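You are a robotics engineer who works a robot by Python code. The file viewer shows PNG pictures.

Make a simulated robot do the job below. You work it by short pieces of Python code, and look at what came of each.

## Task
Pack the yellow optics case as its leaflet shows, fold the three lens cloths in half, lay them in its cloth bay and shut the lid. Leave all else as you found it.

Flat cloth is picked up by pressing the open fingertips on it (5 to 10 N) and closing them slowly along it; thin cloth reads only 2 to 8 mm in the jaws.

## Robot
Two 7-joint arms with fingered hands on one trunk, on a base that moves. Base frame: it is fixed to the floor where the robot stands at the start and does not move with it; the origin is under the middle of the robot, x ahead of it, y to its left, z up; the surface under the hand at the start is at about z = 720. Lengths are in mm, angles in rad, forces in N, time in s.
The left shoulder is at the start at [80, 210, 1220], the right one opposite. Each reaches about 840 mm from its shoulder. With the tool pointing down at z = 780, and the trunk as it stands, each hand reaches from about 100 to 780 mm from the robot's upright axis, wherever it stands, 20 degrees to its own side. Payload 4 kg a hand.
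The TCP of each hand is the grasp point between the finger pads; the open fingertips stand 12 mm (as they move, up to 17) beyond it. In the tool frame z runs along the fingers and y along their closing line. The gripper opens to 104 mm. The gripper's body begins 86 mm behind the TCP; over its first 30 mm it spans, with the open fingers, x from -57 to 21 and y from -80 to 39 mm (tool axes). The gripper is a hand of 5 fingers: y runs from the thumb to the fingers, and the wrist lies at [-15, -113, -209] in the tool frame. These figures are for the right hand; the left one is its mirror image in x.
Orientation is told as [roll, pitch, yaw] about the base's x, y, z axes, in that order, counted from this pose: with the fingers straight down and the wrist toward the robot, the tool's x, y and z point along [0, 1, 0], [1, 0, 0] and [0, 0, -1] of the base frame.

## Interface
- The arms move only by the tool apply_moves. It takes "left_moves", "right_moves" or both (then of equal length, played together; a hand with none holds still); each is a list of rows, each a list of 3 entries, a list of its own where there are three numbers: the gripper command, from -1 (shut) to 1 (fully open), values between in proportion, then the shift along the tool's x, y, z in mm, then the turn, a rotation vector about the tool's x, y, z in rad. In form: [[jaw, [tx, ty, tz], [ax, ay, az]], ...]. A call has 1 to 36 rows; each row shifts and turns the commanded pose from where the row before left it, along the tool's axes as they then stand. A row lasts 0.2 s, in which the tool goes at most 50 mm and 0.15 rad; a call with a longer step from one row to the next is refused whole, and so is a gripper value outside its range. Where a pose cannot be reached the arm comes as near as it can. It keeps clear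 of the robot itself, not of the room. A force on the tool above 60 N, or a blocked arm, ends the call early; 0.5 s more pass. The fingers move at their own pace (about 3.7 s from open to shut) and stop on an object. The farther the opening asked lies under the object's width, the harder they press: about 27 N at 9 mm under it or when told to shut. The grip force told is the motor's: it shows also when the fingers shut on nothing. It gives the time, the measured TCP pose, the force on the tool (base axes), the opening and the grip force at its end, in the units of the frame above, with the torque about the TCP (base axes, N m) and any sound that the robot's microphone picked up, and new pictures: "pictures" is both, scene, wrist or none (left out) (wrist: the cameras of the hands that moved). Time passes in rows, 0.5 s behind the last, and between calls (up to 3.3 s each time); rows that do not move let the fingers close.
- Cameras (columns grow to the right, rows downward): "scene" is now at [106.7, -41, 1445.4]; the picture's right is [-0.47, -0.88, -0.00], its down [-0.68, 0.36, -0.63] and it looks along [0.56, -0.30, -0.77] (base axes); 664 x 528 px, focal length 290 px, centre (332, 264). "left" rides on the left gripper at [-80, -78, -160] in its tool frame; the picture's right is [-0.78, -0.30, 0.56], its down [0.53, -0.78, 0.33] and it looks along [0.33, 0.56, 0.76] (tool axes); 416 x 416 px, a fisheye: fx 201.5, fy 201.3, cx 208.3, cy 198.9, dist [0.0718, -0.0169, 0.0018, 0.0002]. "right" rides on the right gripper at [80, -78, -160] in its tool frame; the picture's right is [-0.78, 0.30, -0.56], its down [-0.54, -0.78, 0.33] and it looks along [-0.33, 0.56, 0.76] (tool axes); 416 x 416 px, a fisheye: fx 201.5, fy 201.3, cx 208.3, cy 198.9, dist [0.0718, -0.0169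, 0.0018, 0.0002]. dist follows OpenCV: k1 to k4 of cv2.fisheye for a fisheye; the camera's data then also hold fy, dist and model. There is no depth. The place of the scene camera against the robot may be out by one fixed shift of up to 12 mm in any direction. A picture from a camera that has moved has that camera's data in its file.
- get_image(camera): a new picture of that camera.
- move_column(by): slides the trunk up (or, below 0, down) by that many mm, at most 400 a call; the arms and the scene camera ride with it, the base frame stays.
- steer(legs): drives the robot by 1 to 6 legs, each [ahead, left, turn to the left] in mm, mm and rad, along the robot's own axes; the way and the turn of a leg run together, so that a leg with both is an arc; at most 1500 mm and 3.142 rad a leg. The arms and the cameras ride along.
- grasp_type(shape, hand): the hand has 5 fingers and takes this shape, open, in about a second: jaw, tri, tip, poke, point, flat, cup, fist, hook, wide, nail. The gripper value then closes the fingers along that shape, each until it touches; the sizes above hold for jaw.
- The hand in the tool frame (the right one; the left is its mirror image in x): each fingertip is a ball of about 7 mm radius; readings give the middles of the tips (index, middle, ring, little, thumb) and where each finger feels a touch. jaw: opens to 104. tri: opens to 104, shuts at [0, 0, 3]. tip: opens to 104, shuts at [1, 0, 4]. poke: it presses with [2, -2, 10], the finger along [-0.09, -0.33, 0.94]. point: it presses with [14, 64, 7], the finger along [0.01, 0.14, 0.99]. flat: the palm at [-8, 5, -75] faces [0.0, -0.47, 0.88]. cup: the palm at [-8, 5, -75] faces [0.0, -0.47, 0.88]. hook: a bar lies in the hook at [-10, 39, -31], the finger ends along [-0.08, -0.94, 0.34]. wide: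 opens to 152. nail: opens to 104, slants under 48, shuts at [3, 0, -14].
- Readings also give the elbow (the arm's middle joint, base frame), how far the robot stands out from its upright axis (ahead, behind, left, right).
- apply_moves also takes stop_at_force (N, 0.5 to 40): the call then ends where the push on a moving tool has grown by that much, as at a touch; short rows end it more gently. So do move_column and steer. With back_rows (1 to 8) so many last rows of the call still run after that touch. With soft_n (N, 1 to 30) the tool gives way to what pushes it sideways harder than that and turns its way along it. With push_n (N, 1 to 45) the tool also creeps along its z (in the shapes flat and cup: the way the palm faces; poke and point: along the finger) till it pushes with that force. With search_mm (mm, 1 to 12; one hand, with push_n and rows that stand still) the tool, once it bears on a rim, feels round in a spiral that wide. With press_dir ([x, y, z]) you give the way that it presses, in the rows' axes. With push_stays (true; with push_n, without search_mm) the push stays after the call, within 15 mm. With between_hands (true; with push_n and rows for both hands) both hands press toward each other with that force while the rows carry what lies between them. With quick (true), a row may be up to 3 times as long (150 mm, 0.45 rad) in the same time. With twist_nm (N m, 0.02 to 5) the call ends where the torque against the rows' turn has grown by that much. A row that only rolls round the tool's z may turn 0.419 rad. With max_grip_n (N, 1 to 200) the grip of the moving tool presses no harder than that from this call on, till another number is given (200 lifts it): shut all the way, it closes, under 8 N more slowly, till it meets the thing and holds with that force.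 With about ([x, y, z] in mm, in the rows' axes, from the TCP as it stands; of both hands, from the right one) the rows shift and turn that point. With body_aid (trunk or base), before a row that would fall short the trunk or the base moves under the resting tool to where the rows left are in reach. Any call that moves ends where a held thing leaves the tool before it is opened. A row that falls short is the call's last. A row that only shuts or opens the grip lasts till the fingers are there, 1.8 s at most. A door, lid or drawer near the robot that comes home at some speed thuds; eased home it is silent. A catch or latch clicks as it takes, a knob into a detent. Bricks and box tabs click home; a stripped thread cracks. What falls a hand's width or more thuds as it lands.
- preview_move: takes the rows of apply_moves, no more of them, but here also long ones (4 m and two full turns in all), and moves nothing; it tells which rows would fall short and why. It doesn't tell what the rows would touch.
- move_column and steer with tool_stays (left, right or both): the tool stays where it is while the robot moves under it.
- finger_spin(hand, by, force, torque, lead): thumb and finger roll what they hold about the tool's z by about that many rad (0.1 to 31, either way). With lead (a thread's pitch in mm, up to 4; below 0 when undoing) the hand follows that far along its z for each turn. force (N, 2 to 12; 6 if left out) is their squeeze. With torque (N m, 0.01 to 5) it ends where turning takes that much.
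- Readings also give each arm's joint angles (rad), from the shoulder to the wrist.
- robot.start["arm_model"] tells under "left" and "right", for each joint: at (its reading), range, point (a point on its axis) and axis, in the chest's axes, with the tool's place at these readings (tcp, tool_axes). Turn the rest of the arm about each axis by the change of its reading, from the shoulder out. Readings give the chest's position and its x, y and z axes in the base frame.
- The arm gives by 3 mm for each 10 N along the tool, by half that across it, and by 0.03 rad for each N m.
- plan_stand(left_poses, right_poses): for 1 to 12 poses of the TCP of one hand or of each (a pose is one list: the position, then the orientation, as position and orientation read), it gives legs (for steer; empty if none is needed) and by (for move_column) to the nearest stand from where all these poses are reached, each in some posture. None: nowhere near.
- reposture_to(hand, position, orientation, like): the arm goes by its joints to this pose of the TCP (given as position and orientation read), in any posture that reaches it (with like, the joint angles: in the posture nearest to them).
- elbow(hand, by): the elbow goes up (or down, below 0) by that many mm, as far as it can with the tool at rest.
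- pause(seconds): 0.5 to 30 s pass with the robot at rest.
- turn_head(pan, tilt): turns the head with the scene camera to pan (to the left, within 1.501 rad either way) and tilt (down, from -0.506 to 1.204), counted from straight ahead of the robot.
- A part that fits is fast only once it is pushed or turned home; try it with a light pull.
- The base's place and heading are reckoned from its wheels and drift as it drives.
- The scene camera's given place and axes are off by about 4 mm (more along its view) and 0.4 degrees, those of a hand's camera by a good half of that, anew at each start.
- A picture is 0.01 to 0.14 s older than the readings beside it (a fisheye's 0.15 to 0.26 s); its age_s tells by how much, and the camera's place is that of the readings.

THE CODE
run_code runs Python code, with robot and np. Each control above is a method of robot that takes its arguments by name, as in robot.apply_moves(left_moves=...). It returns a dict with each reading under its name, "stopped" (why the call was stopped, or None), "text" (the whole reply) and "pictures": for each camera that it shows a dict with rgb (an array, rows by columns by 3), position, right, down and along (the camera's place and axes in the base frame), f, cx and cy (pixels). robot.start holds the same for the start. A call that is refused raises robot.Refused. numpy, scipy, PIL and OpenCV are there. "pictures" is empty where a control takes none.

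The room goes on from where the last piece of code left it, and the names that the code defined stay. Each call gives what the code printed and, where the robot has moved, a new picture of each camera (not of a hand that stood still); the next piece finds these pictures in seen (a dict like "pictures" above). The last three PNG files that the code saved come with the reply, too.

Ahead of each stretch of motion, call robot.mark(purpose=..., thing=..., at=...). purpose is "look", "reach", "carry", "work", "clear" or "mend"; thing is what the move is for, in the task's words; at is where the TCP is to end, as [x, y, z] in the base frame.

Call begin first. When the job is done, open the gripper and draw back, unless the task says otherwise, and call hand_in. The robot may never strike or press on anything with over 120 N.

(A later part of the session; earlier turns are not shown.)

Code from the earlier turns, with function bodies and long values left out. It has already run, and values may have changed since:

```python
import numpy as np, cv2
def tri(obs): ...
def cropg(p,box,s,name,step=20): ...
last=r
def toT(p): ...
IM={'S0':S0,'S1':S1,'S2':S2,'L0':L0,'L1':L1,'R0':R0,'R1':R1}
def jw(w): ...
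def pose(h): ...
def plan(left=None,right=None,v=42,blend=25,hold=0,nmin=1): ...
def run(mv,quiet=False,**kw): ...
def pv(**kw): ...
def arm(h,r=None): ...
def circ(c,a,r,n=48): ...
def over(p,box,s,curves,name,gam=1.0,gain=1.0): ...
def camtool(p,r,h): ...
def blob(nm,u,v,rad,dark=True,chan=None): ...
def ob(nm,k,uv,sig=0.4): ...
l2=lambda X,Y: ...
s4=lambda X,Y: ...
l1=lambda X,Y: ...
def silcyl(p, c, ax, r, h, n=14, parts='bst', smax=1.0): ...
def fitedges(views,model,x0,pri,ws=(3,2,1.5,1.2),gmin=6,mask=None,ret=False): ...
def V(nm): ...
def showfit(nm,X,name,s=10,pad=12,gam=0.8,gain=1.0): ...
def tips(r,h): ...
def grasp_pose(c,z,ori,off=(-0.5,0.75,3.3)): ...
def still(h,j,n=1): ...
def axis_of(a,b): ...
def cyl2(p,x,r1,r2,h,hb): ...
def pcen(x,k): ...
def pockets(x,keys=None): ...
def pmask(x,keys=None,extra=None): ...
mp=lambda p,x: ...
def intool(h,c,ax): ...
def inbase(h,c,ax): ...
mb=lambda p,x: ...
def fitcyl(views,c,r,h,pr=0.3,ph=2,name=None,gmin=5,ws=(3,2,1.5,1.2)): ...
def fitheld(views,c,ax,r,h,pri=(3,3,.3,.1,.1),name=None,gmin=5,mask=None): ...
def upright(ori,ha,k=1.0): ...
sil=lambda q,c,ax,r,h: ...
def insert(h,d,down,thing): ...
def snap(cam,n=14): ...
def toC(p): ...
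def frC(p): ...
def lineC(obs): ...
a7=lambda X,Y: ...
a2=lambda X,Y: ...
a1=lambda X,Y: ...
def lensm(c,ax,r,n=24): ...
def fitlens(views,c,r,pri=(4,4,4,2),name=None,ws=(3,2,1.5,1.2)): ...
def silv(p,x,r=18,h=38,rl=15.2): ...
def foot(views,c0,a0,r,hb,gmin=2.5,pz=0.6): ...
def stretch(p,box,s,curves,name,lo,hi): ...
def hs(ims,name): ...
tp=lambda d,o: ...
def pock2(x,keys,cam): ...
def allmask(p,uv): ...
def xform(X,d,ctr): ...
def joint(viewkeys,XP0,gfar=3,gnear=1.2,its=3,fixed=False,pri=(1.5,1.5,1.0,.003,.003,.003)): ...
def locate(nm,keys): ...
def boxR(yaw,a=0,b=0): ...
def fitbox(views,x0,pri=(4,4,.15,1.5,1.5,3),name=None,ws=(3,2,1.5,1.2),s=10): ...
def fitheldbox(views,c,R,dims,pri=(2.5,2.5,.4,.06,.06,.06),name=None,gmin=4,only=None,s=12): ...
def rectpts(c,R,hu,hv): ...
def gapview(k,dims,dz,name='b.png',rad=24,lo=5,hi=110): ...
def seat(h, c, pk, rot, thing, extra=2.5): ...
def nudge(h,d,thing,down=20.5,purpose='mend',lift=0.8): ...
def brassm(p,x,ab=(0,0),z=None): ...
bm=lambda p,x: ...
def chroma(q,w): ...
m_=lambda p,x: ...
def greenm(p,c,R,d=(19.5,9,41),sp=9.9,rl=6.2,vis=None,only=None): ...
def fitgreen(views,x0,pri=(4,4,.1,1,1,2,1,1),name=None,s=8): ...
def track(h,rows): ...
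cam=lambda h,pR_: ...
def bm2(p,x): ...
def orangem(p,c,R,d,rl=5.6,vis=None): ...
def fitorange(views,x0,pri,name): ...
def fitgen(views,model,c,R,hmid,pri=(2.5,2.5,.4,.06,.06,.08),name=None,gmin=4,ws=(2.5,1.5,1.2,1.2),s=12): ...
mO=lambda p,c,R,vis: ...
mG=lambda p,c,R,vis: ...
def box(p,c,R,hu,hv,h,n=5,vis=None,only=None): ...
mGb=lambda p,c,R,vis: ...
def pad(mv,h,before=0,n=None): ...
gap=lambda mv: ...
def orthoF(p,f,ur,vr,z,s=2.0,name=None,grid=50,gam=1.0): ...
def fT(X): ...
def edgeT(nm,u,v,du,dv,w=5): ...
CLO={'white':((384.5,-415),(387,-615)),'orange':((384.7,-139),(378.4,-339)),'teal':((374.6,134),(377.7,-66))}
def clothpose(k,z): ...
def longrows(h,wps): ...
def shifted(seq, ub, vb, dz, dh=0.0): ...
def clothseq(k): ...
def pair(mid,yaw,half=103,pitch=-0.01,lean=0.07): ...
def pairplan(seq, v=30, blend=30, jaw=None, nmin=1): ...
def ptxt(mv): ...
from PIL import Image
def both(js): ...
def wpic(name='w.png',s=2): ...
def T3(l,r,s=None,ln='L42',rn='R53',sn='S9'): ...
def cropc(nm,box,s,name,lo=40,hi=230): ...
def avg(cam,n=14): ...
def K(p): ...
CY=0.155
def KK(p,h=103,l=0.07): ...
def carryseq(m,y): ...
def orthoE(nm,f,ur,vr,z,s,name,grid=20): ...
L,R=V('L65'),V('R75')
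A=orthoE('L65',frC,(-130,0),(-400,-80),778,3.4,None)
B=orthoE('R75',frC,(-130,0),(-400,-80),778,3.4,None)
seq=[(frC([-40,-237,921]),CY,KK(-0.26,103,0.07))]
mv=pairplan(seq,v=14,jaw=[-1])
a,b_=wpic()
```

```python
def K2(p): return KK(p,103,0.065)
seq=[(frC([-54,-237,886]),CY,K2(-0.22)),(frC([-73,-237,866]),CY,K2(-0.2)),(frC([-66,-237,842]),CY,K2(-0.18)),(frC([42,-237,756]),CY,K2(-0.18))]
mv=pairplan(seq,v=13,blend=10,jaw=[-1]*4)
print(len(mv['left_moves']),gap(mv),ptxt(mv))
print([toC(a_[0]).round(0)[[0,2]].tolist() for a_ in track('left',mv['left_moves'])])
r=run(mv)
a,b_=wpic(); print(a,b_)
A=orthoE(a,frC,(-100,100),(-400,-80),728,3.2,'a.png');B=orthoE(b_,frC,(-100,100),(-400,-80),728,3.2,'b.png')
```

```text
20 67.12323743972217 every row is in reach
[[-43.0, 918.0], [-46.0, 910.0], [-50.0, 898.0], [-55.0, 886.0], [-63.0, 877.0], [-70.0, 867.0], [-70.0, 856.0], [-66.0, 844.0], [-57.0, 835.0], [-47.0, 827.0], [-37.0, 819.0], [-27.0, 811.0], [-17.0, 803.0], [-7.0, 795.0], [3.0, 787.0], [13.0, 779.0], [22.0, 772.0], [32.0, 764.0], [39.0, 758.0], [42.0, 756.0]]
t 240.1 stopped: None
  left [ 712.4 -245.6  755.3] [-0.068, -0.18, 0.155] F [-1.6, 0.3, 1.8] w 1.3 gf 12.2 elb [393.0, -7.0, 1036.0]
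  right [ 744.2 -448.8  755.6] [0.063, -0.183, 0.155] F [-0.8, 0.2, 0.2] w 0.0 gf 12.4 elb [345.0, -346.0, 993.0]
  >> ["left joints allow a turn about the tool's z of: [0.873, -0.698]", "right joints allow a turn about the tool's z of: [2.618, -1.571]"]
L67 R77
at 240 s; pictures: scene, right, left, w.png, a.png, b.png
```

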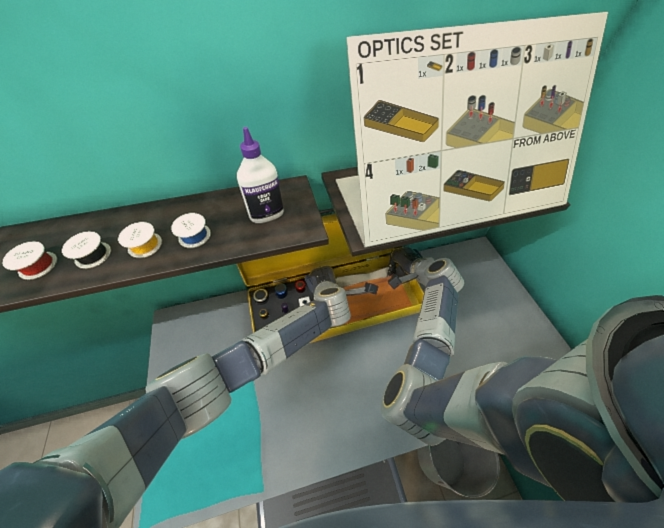

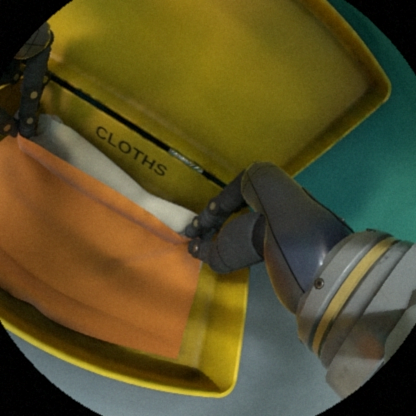

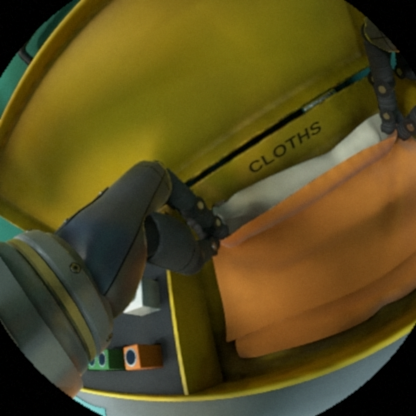

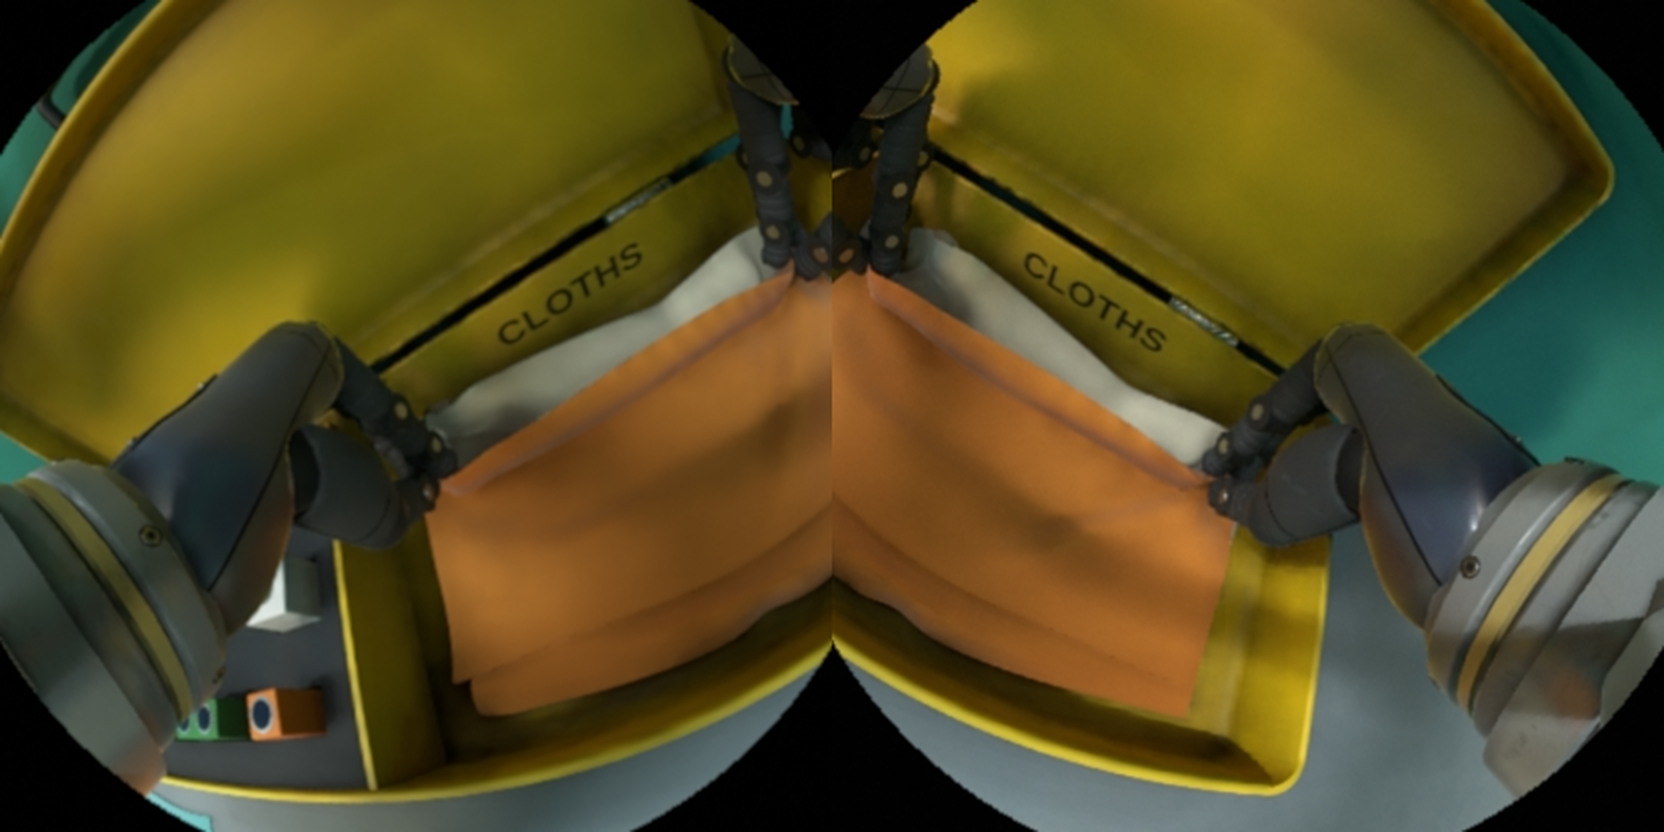

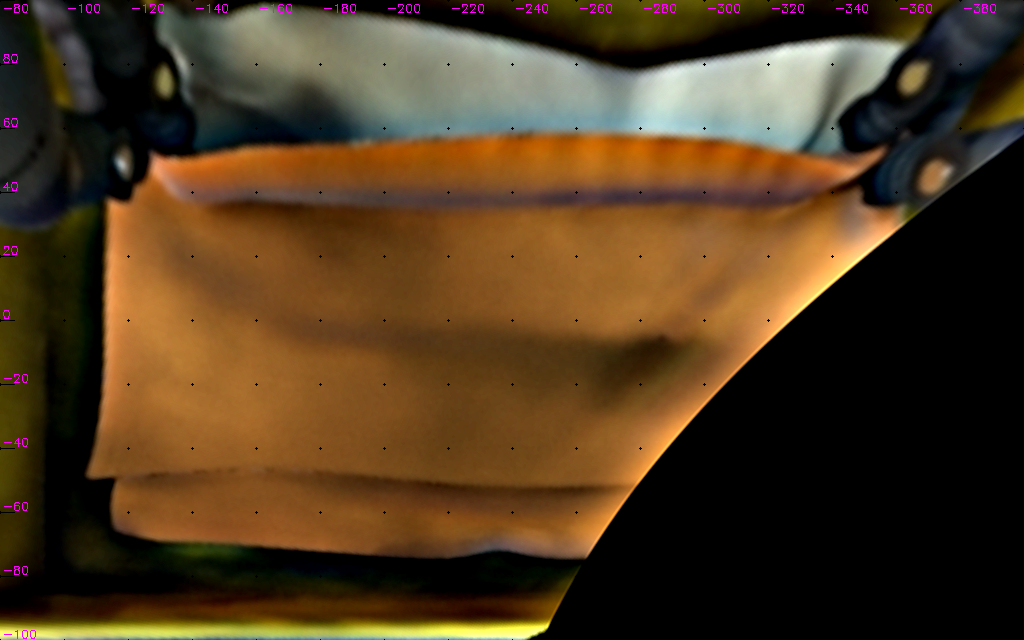

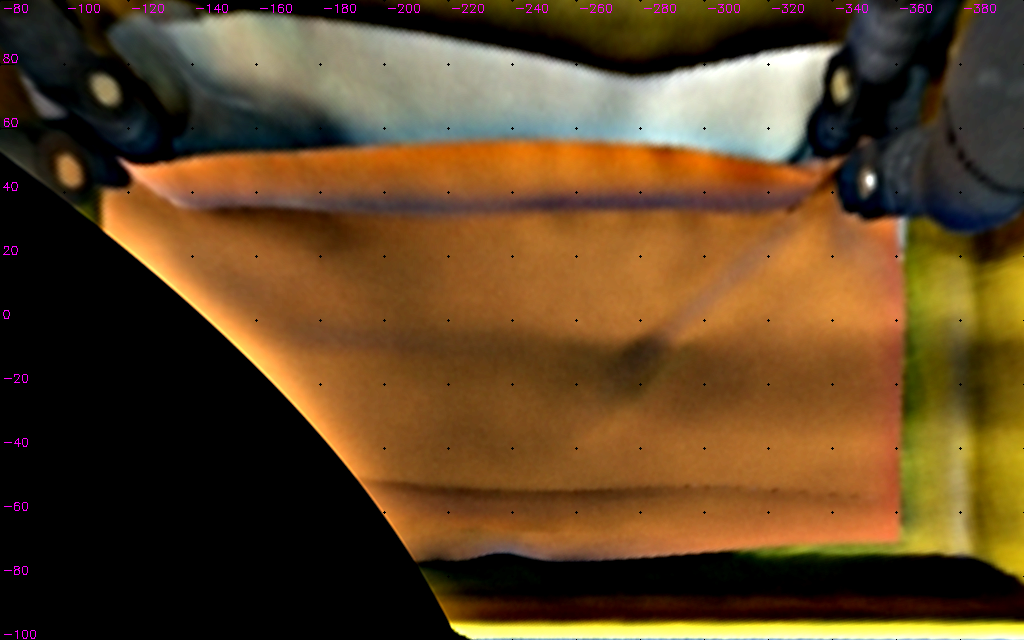

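```python
mv=pairplan([(frC([48,-237,751]),CY,K2(-0.2))],v=6,jaw=[-1])
for h in mv: mv[h]=mv[h]+[[jw(14),[0,0,0],[0,0,0]]]
r=run(mv)
robot.mark(purpose='clear',thing='orange lens cloth',at=[float(x) for x in frC([15,-340,812])])
seq=[(frC([44,-237,785]),CY,K2(-0.18)),(frC([10,-237,815]),CY,K2(-0.12))]
mv=pairplan(seq,v=16,blend=15,jaw=[jw(16),jw(26)])
r=run(mv)
a,b_=wpic(); print(a,b_)
A=orthoF(a,frC,(-100,100),(-400,-80),730,3.2,'a.png',grid=20,gam=0.8);B=orthoF(b_,frC,(-100,100),(-400,-80),730,3.2,'b.png',grid=20,gam=0.8)
```

```text
t 241.9 stopped: None
  left [ 717.  -244.4  750.7] [-0.061, -0.197, 0.154] F [-0.9, 1.8, 1.8] w 13.9 gf 0.1 elb [395.0, -11.0, 1038.0]
  right [ 749.4 -447.9  751.4] [0.068, -0.199, 0.154] F [-0.2, -0.1, 0.5] w 16.5 gf 0.0 elb [350.0, -346.0, 994.0]
  >> ["left joints allow a turn about the tool's z of: [0.873, -0.524]", "right joints allow a turn about the tool's z of: [1.047, -1.396]"]
t 244.0 stopped: None
  left [ 680.8 -250.4  815.4] [-0.066, -0.119, 0.154] F [0.4, 1.2, -0.1] w 26.2 gf 0.0 elb [380.0, 13.0, 1026.0]
  right [ 711.7 -453.   814.6] [0.066, -0.122, 0.152] F [0.9, -0.4, 0.2] w 26.9 gf 0.1 elb [319.0, -349.0, 988.0]
  >> ["left joints allow a turn about the tool's z of: [2.269, -1.222]", "right joints allow a turn about the tool's z of: [3.491, -2.618]"]
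L68 R78
at 244 s; pictures: scene, right, left, w.png, a.png, b.png
```

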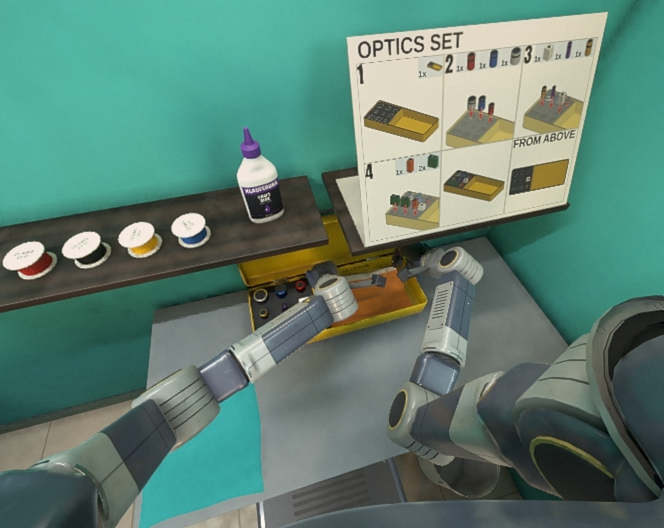

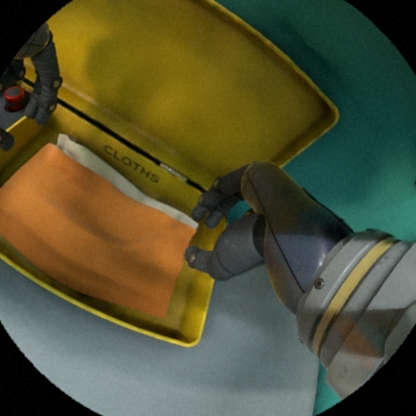

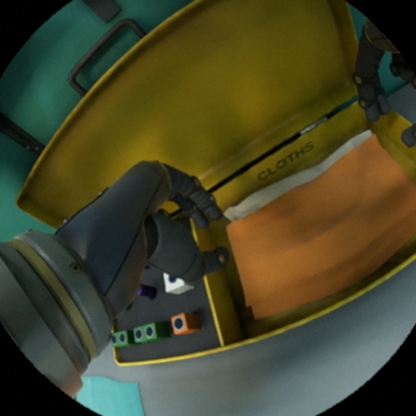

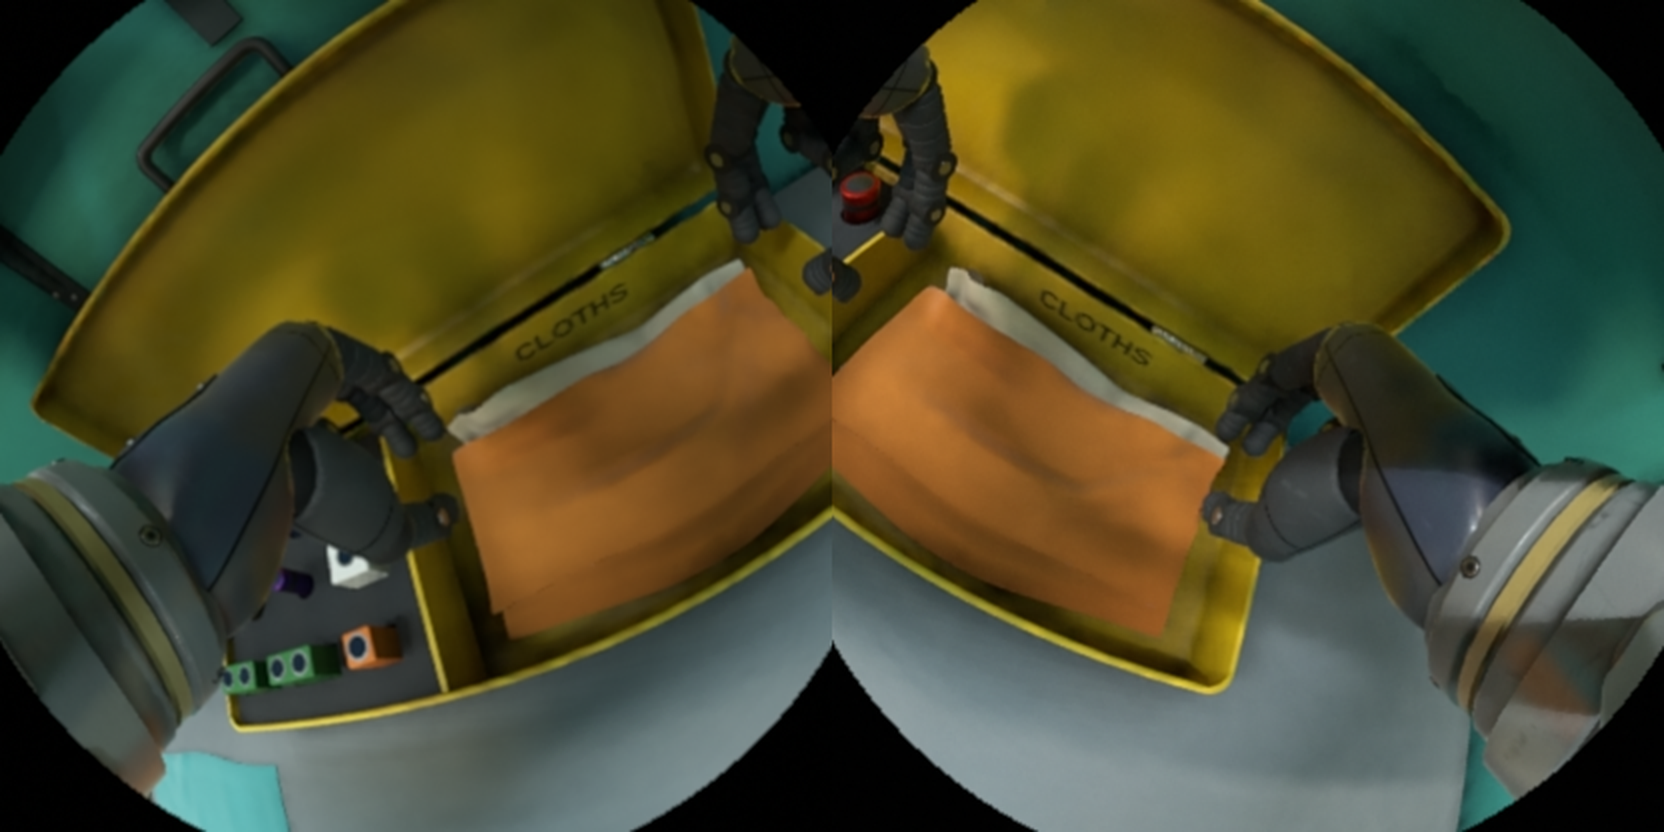

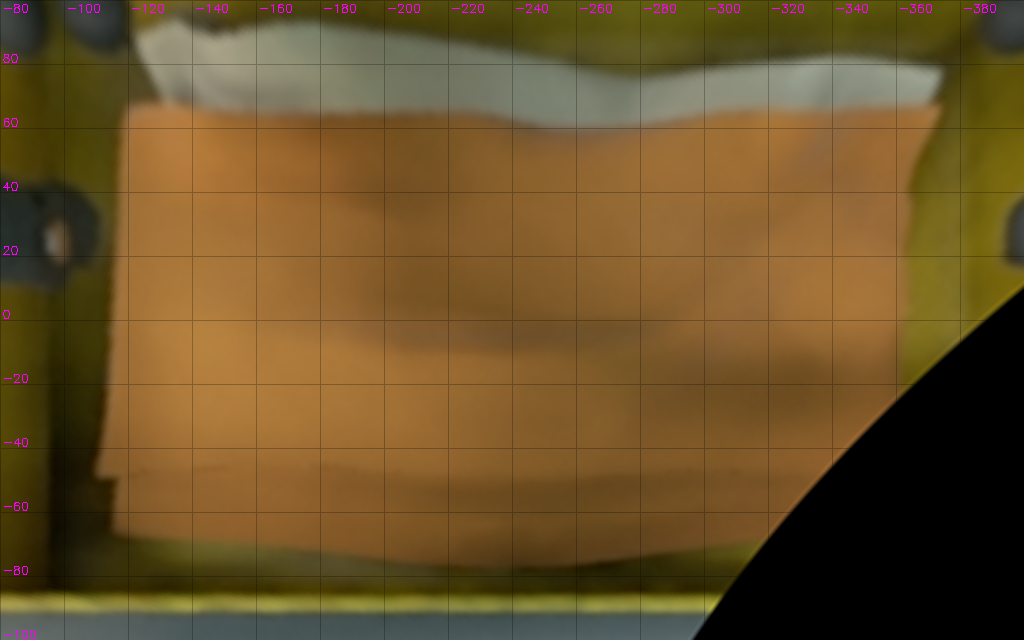

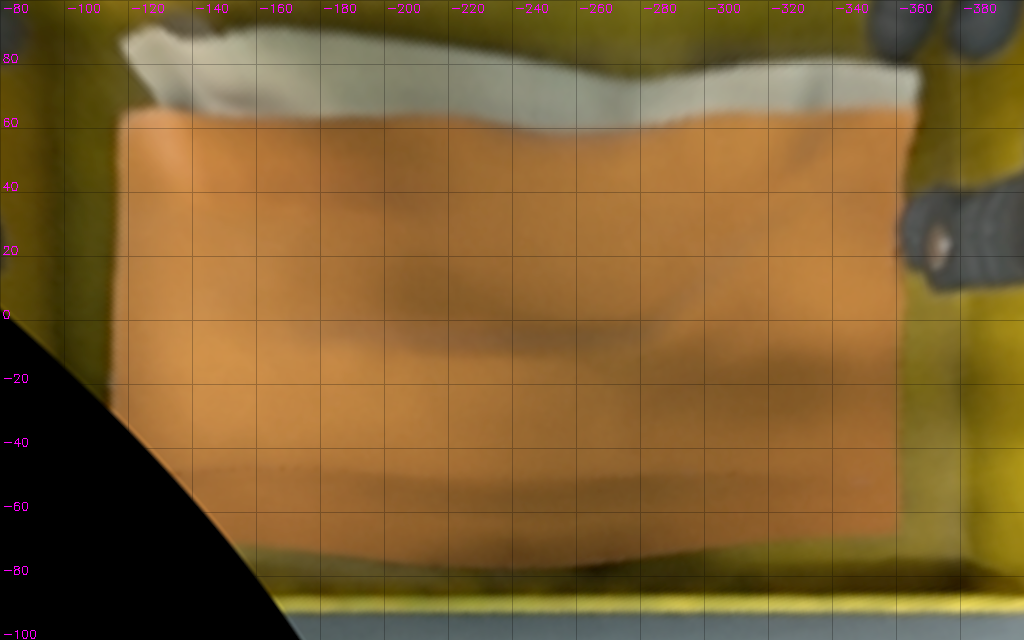

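```python
def pair(mid,yaw,half=103,pitch=-0.01,lean=0.07,toe=0.0):
    mid=np.asarray(mid,float); d=np.array([-np.sin(yaw),np.cos(yaw),0])
    return (mid+half*d,(-lean,pitch,yaw-toe)),(mid-half*d,(lean,pitch,yaw+toe))
m,y=clothpose('teal',760); m=m+8*np.array([np.cos(y),np.sin(y),0]); print(m,y,toC(m))
KT=dict(half=104,pitch=-0.005,lean=0.015,toe=0.11)
seq=[(frC([-120,-205,828]),0.15,dict(half=106,pitch=-0.06,lean=0.06,toe=0.02)),(0.6*m+0.4*frC([-230,-205,0])*[1,1,0]+[0,0,0.4*850],y,dict(KT,half=106)),(m+[0,0,18],y,dict(KT,half=105)),(m,y,KT)]
print([toC(s[0]).round(0) for s in seq])
mv=pairplan(seq,v=42,blend=45,jaw=[jw(40),jw(46),jw(46),jw(46)])
print(len(mv['left_moves']),gap(mv),ptxt(mv))
print([toC(a_[0]).round(0).tolist() for a_ in track('left',mv['left_moves'])])
```

```text
[377.38  79.49 760.  ] 0.13449875888723484 [-238.25  238.51  760.  ]
[array([-120., -205.,  828.]), array([-235.,   61.,  796.]), array([-238.,  239.,  778.]), array([-238.,  239.,  760.])]
17 66.95892291236937 every row is in reach
[[-1.0, -131.0, 816.0], [-28.0, -124.0, 819.0], [-68.0, -113.0, 823.0], [-106.0, -99.0, 826.0], [-130.0, -71.0, 825.0], [-147.0, -34.0, 820.0], [-163.0, 4.0, 816.0], [-180.0, 42.0, 811.0], [-196.0, 81.0, 806.0], [-212.0, 119.0, 802.0], [-227.0, 157.0, 797.0], [-233.0, 197.0, 793.0], [-234.0, 239.0, 789.0], [-235.0, 280.0, 784.0], [-236.0, 320.0, 779.0], [-236.0, 338.0, 767.0], [-236.0, 342.0, 760.0]]
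at 244 s; pictures: scene
```

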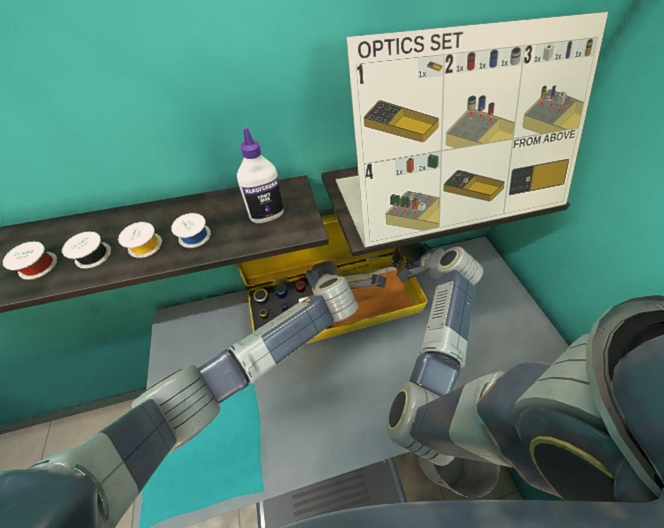

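```python
robot.mark(purpose='reach',thing='teal lens cloth',at=[float(x) for x in pair(m,y,**KT)[1][0]])
r=run(mv,max_grip_n=20)
a,b_=wpic(); print(a,b_,last['left_joint angles'],last['right_joint angles'])
print(toT(pose('left')[0]),toT(pose('right')[0]))
A=orthoF(a,fT,(230,540),(-120,200),721,2,None,grid=20);B=orthoF(b_,fT,(230,540),(-120,200),721,2,None,grid=20); Image.fromarray(np.hstack([A,B])).save('a.png')
```

```text
t 248.6 stopped: None
  left [363.  182.  758.5] [-0.016, -0.012, 0.028] F [-0.5, 1.3, 0.9] w 45.2 gf 0.1 elb [20.0, 214.0, 1163.0]
  right [390.9 -24.8 758.8] [0.012, -0.007, 0.244] F [-0.5, -1.7, 0.2] w 45.6 gf 0.1 elb [153.0, -338.0, 1009.0]
  >> ["left joints allow a turn about the tool's z of: [0.0, -0.873]", "right joints allow a turn about the tool's z of: [0.0, -4.189]"]
L69 R79 [-0.916, -1.114, 0.534, 1.731, 0.541, -0.15, 0.192] [0.71, -0.447, -1.632, 1.319, -1.045, -1.007, 1.136]
[382.04 137.62 758.5 ] [385.19 -71.03 758.8 ]
at 249 s; pictures: scene, right, left, w.png, a.png
```

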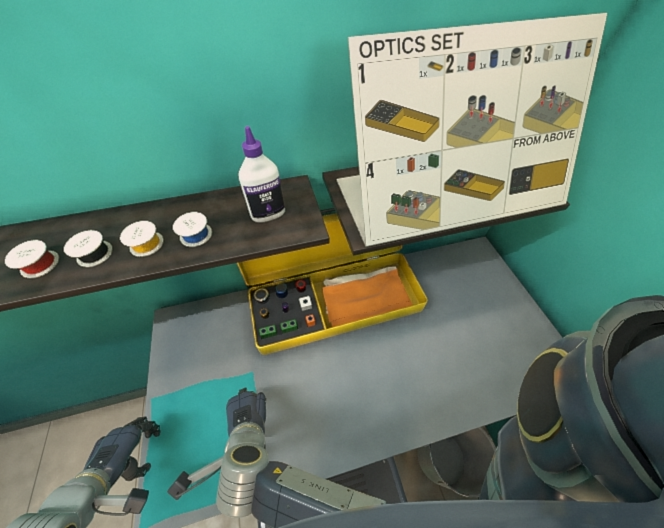

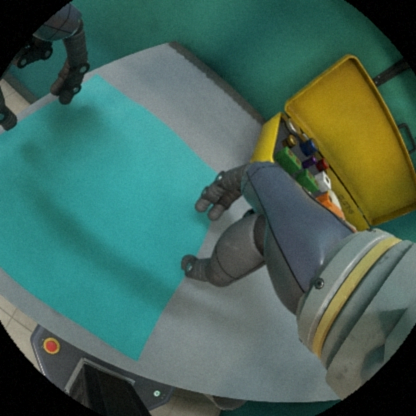

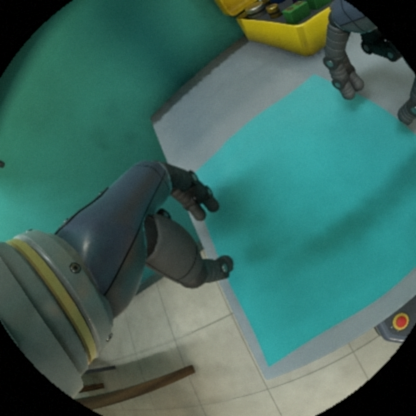

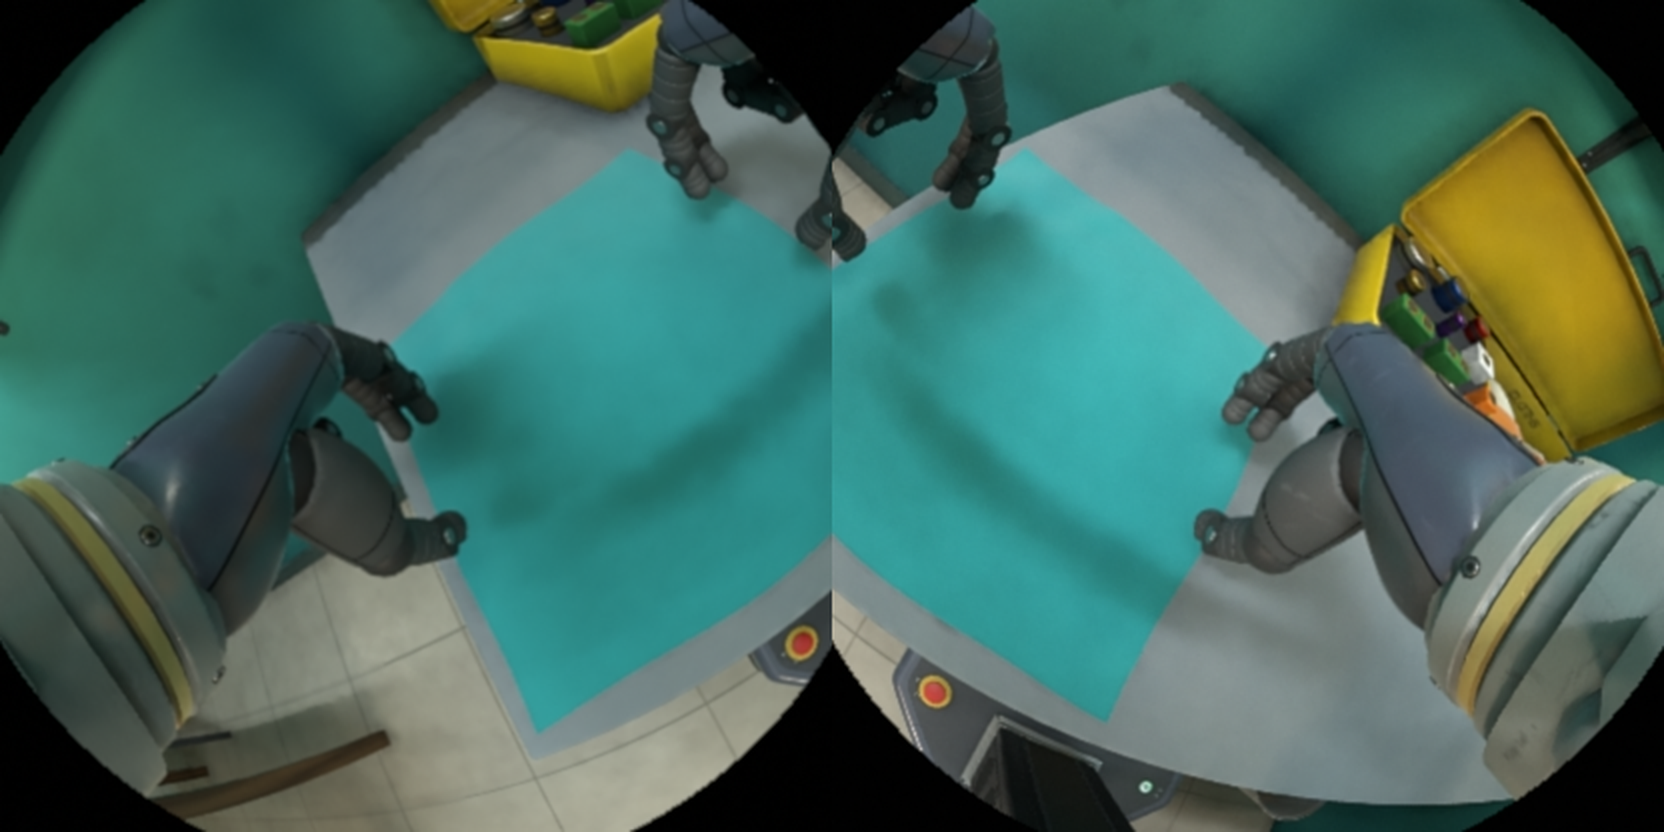

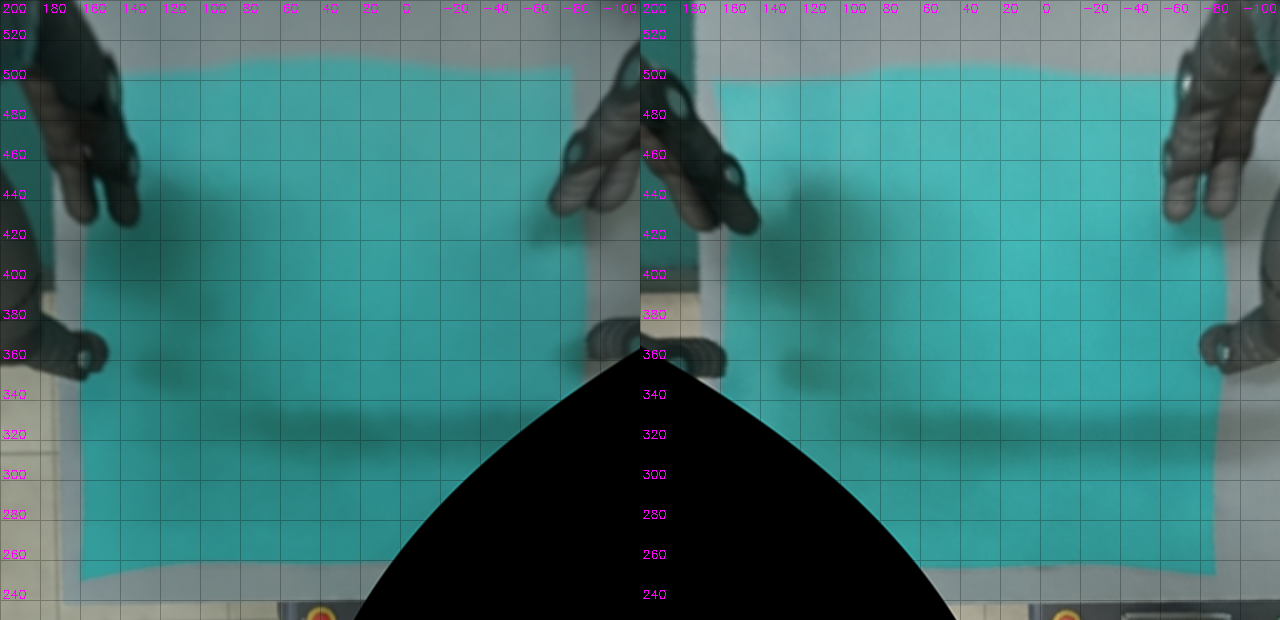

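```python
CLO['teal']=[(383,132.5),(384,-67.5)]
m,y=clothpose('teal',733.8); mc=toC(m); print(m,y,mc)
KC=lambda p:dict(half=103,pitch=p,lean=0.06,toe=0.03)
seq=[(m,y,KT),(m+[0,0,52],y,dict(KT,half=103.5,lean=0.03,pitch=-0.02,toe=0.09)),(frC([mc[0]+12,mc[1]-8,862]),0.14,KC(-0.03)),(frC([mc[0]+45,0,880]),0.15,KC(-0.06)),(frC([-165,-200,905]),CY,KC(-0.15)),(frC([-120,-237,918]),CY,KC(-0.22)),(frC([-55,-237,918]),CY,K2(-0.24))]
mv=pairplan(seq,v=30,blend=5); print(len(mv['left_moves']),gap(mv),ptxt(mv))
print(arm('left') if False else '')
print([ (j.get('range')) for j in robot.start['arm_model']['left']['joints']] if 'joints' in robot.start['arm_model']['left'] else robot.start['arm_model']['left'].keys())
```

```text
[376.93  77.8  733.8 ] 0.12399995833395838 [-238.96  236.91  733.8 ]
26 67.123237439722 every row is in reach

dict_keys(['at', 'range', 'point', 'axis', 'slides', 'tcp', 'tool_axes'])
at 249 s; pictures: scene
```

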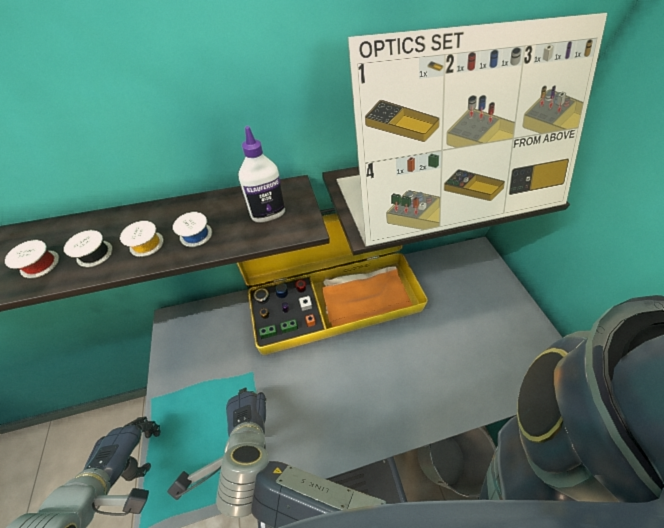

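```python
robot.mark(purpose='reach',thing='teal lens cloth',at=[float(x) for x in pair(m,y,**KT)[1][0]])
r=run(pairplan([(m,y,KT)],v=13))
r=run(both([jw(46)]*4),push_n=8)
print(r['left_moment'],r['right_moment'])
robot.mark(purpose='work',thing='teal lens cloth (pinch up)',at=[float(x) for x in pose('right')[0]])
r=run(both([-1]),push_n=8)
print(r['left_fingertips'],r['right_fingertips'])
a,b_=wpic(); print(a,b_)
A=orthoE(a,fT,(230,540),(-120,200),721,2,None);B=orthoE(b_,fT,(230,540),(-120,200),721,2,None); Image.fromarray(np.hstack([A,B])).save('a.png')
```

```text
t 250.1 stopped: None
  left [364.3 181.6 734. ] [-0.016, -0.002, 0.01] F [-0.9, 1.0, 1.0] w 45.2 gf 0.1 elb [32.0, 218.0, 1149.0]
  right [390.3 -25.3 733.4] [0.01, -0.005, 0.234] F [0.0, -0.7, 0.8] w 45.6 gf 0.1 elb [157.0, -335.0, 1008.0]
  >> ["left joints allow a turn about the tool's z of: [0.175, -0.873]", "right joints allow a turn about the tool's z of: [0.0, -4.014]"]
t 251.4 stopped: None
  left [364.8 181.6 732.5] [-0.016, -0.005, 0.01] F [-0.9, 1.1, 10.3] w 46.3 gf 0.0 elb [33.0, 218.0, 1148.0]
  right [389.5 -24.9 732.5] [0.014, -0.002, 0.234] F [0.1, -0.3, 7.2] w 44.8 gf 0.2 elb [157.0, -334.0, 1009.0]
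  >> ["left joints allow a turn about the tool's z of: [0.175, -0.873]", "right joints allow a turn about the tool's z of: [0.0, -3.665]"]
[-0.05, 0.27, 0.31] [-0.14, -0.11, -0.18]
t 254.7 stopped: None
  left [364.8 181.  730.8] [-0.016, -0.009, 0.01] F [-0.8, 1.8, 9.2] w 0.8 gf 19.4 elb [34.0, 218.0, 1147.0]
  right [389.3 -24.2 729.5] [0.016, -0.007, 0.236] F [-1.9, -0.7, 8.5] w 3.5 gf 19.5 elb [157.0, -334.0, 1008.0]
  >> ["left joints allow a turn about the tool's z of: [0.175, -0.873]", "right joints allow a turn about the tool's z of: [0.0, -3.665]"]
[[-9.8, -2.3, 2.4], [9.3, 8.2, 0.8], [24.8, -5.5, -65.4], [36.9, -5.4, -70.8], [-1.0, -2.5, 0.3]] [[6.2, -4.8, 0.9], [-9.2, 8.2, 1.6], [-24.6, -5.7, -64.7], [-36.6, -5.8, -70.3], [-3.8, -6.3, -1.0]]
L70 R80
at 255 s; pictures: scene, right, left, w.png, a.png
```

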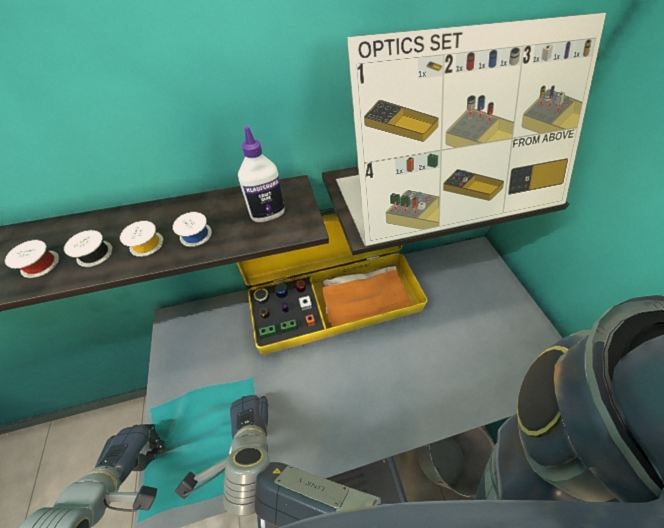

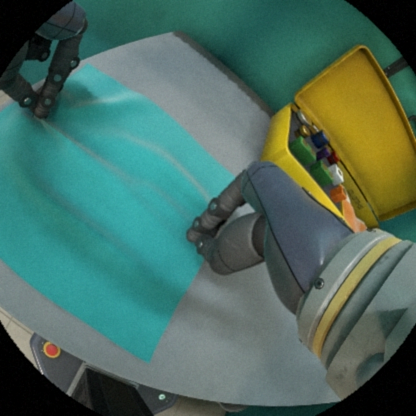

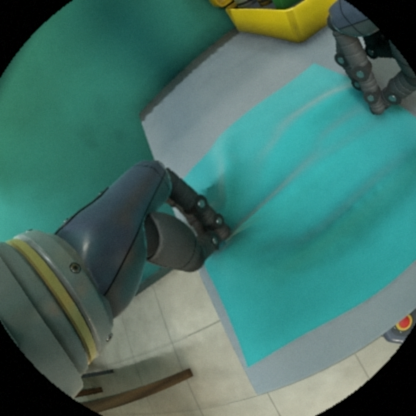

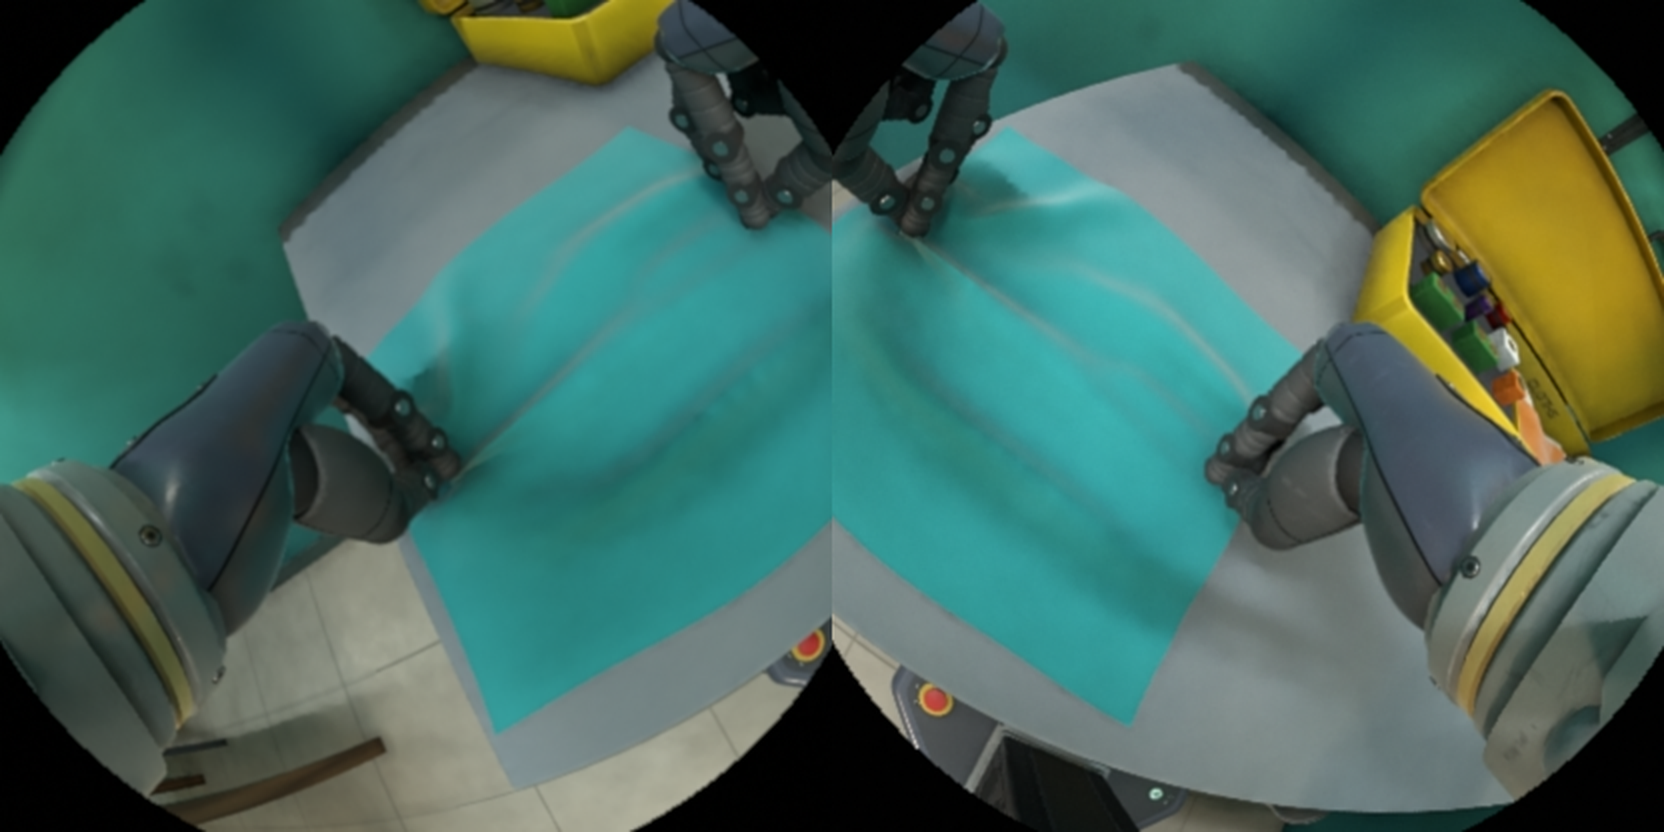

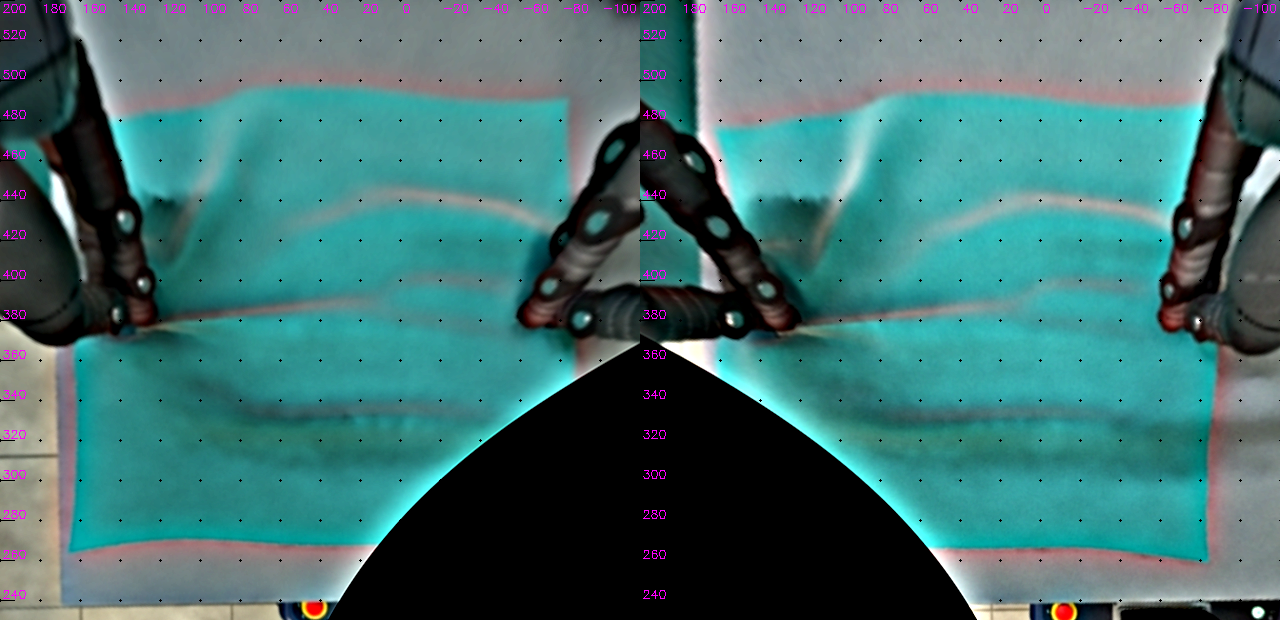

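```python
pl,ol=pose('left'); pr,orr=pose('right')
Image.fromarray(np.vstack([np.hstack([cv2.resize(IM['L70']['rgb'][190:290,170:270],None,fx=6,fy=6,interpolation=cv2.INTER_CUBIC),cv2.resize(IM['R80']['rgb'][190:290,150:250],None,fx=6,fy=6,interpolation=cv2.INTER_CUBIC)]),np.hstack([cv2.resize(IM['R80']['rgb'][60:160,0:100],None,fx=6,fy=6,interpolation=cv2.INTER_CUBIC),cv2.resize(IM['L70']['rgb'][55:155,316:416],None,fx=6,fy=6,interpolation=cv2.INTER_CUBIC)])])).save('b.png')
robot.mark(purpose='work',thing='teal lens cloth (fold in half)',at=[float(x) for x in pr+[0,0,18]])
mv=plan(left=[(pl+[0,0,21],ol,-1)],right=[(pr+[0,0,22],orr,-1)],v=7)
r=run(mv,max_grip_n=12)
print(r['left_fingertips'],r['right_fingertips'])
```

```text
t 256.3 stopped: stopped in row 6 (right hand): the held thing left the tool; the commanded pose is now the measured one
  left [364.2 181.9 748.4] [-0.017, -0.003, 0.01] F [-0.7, -0.6, 0.0] w 0.6 gf 11.9 elb [28.0, 220.0, 1159.0]
  right [390.  -25.2 747.7] [0.012, -0.004, 0.234] F [0.1, 0.3, -1.1] w 0.0 gf 2.3 elb [152.0, -336.0, 1010.0]
  >> ["left joints allow a turn about the tool's z of: [0.0, -0.873]", "right joints allow a turn about the tool's z of: [0.0, -4.189]", 'stopped in row 6 (right hand): the held thing left the tool; the commanded pose is now the measured one']
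[[-6.7, -1.4, 2.9], [9.2, 6.6, 2.6], [24.2, -5.2, -65.6], [36.1, -4.5, -70.5], [1.8, -2.6, -0.8]] [[8.9, 0.4, 2.9], [-7.9, 6.5, 4.3], [-25.4, -6.7, -56.5], [-35.7, -8.8, -61.5], [-1.1, -6.3, 2.8]]
at 256 s; pictures: scene, right, left, b.png
```

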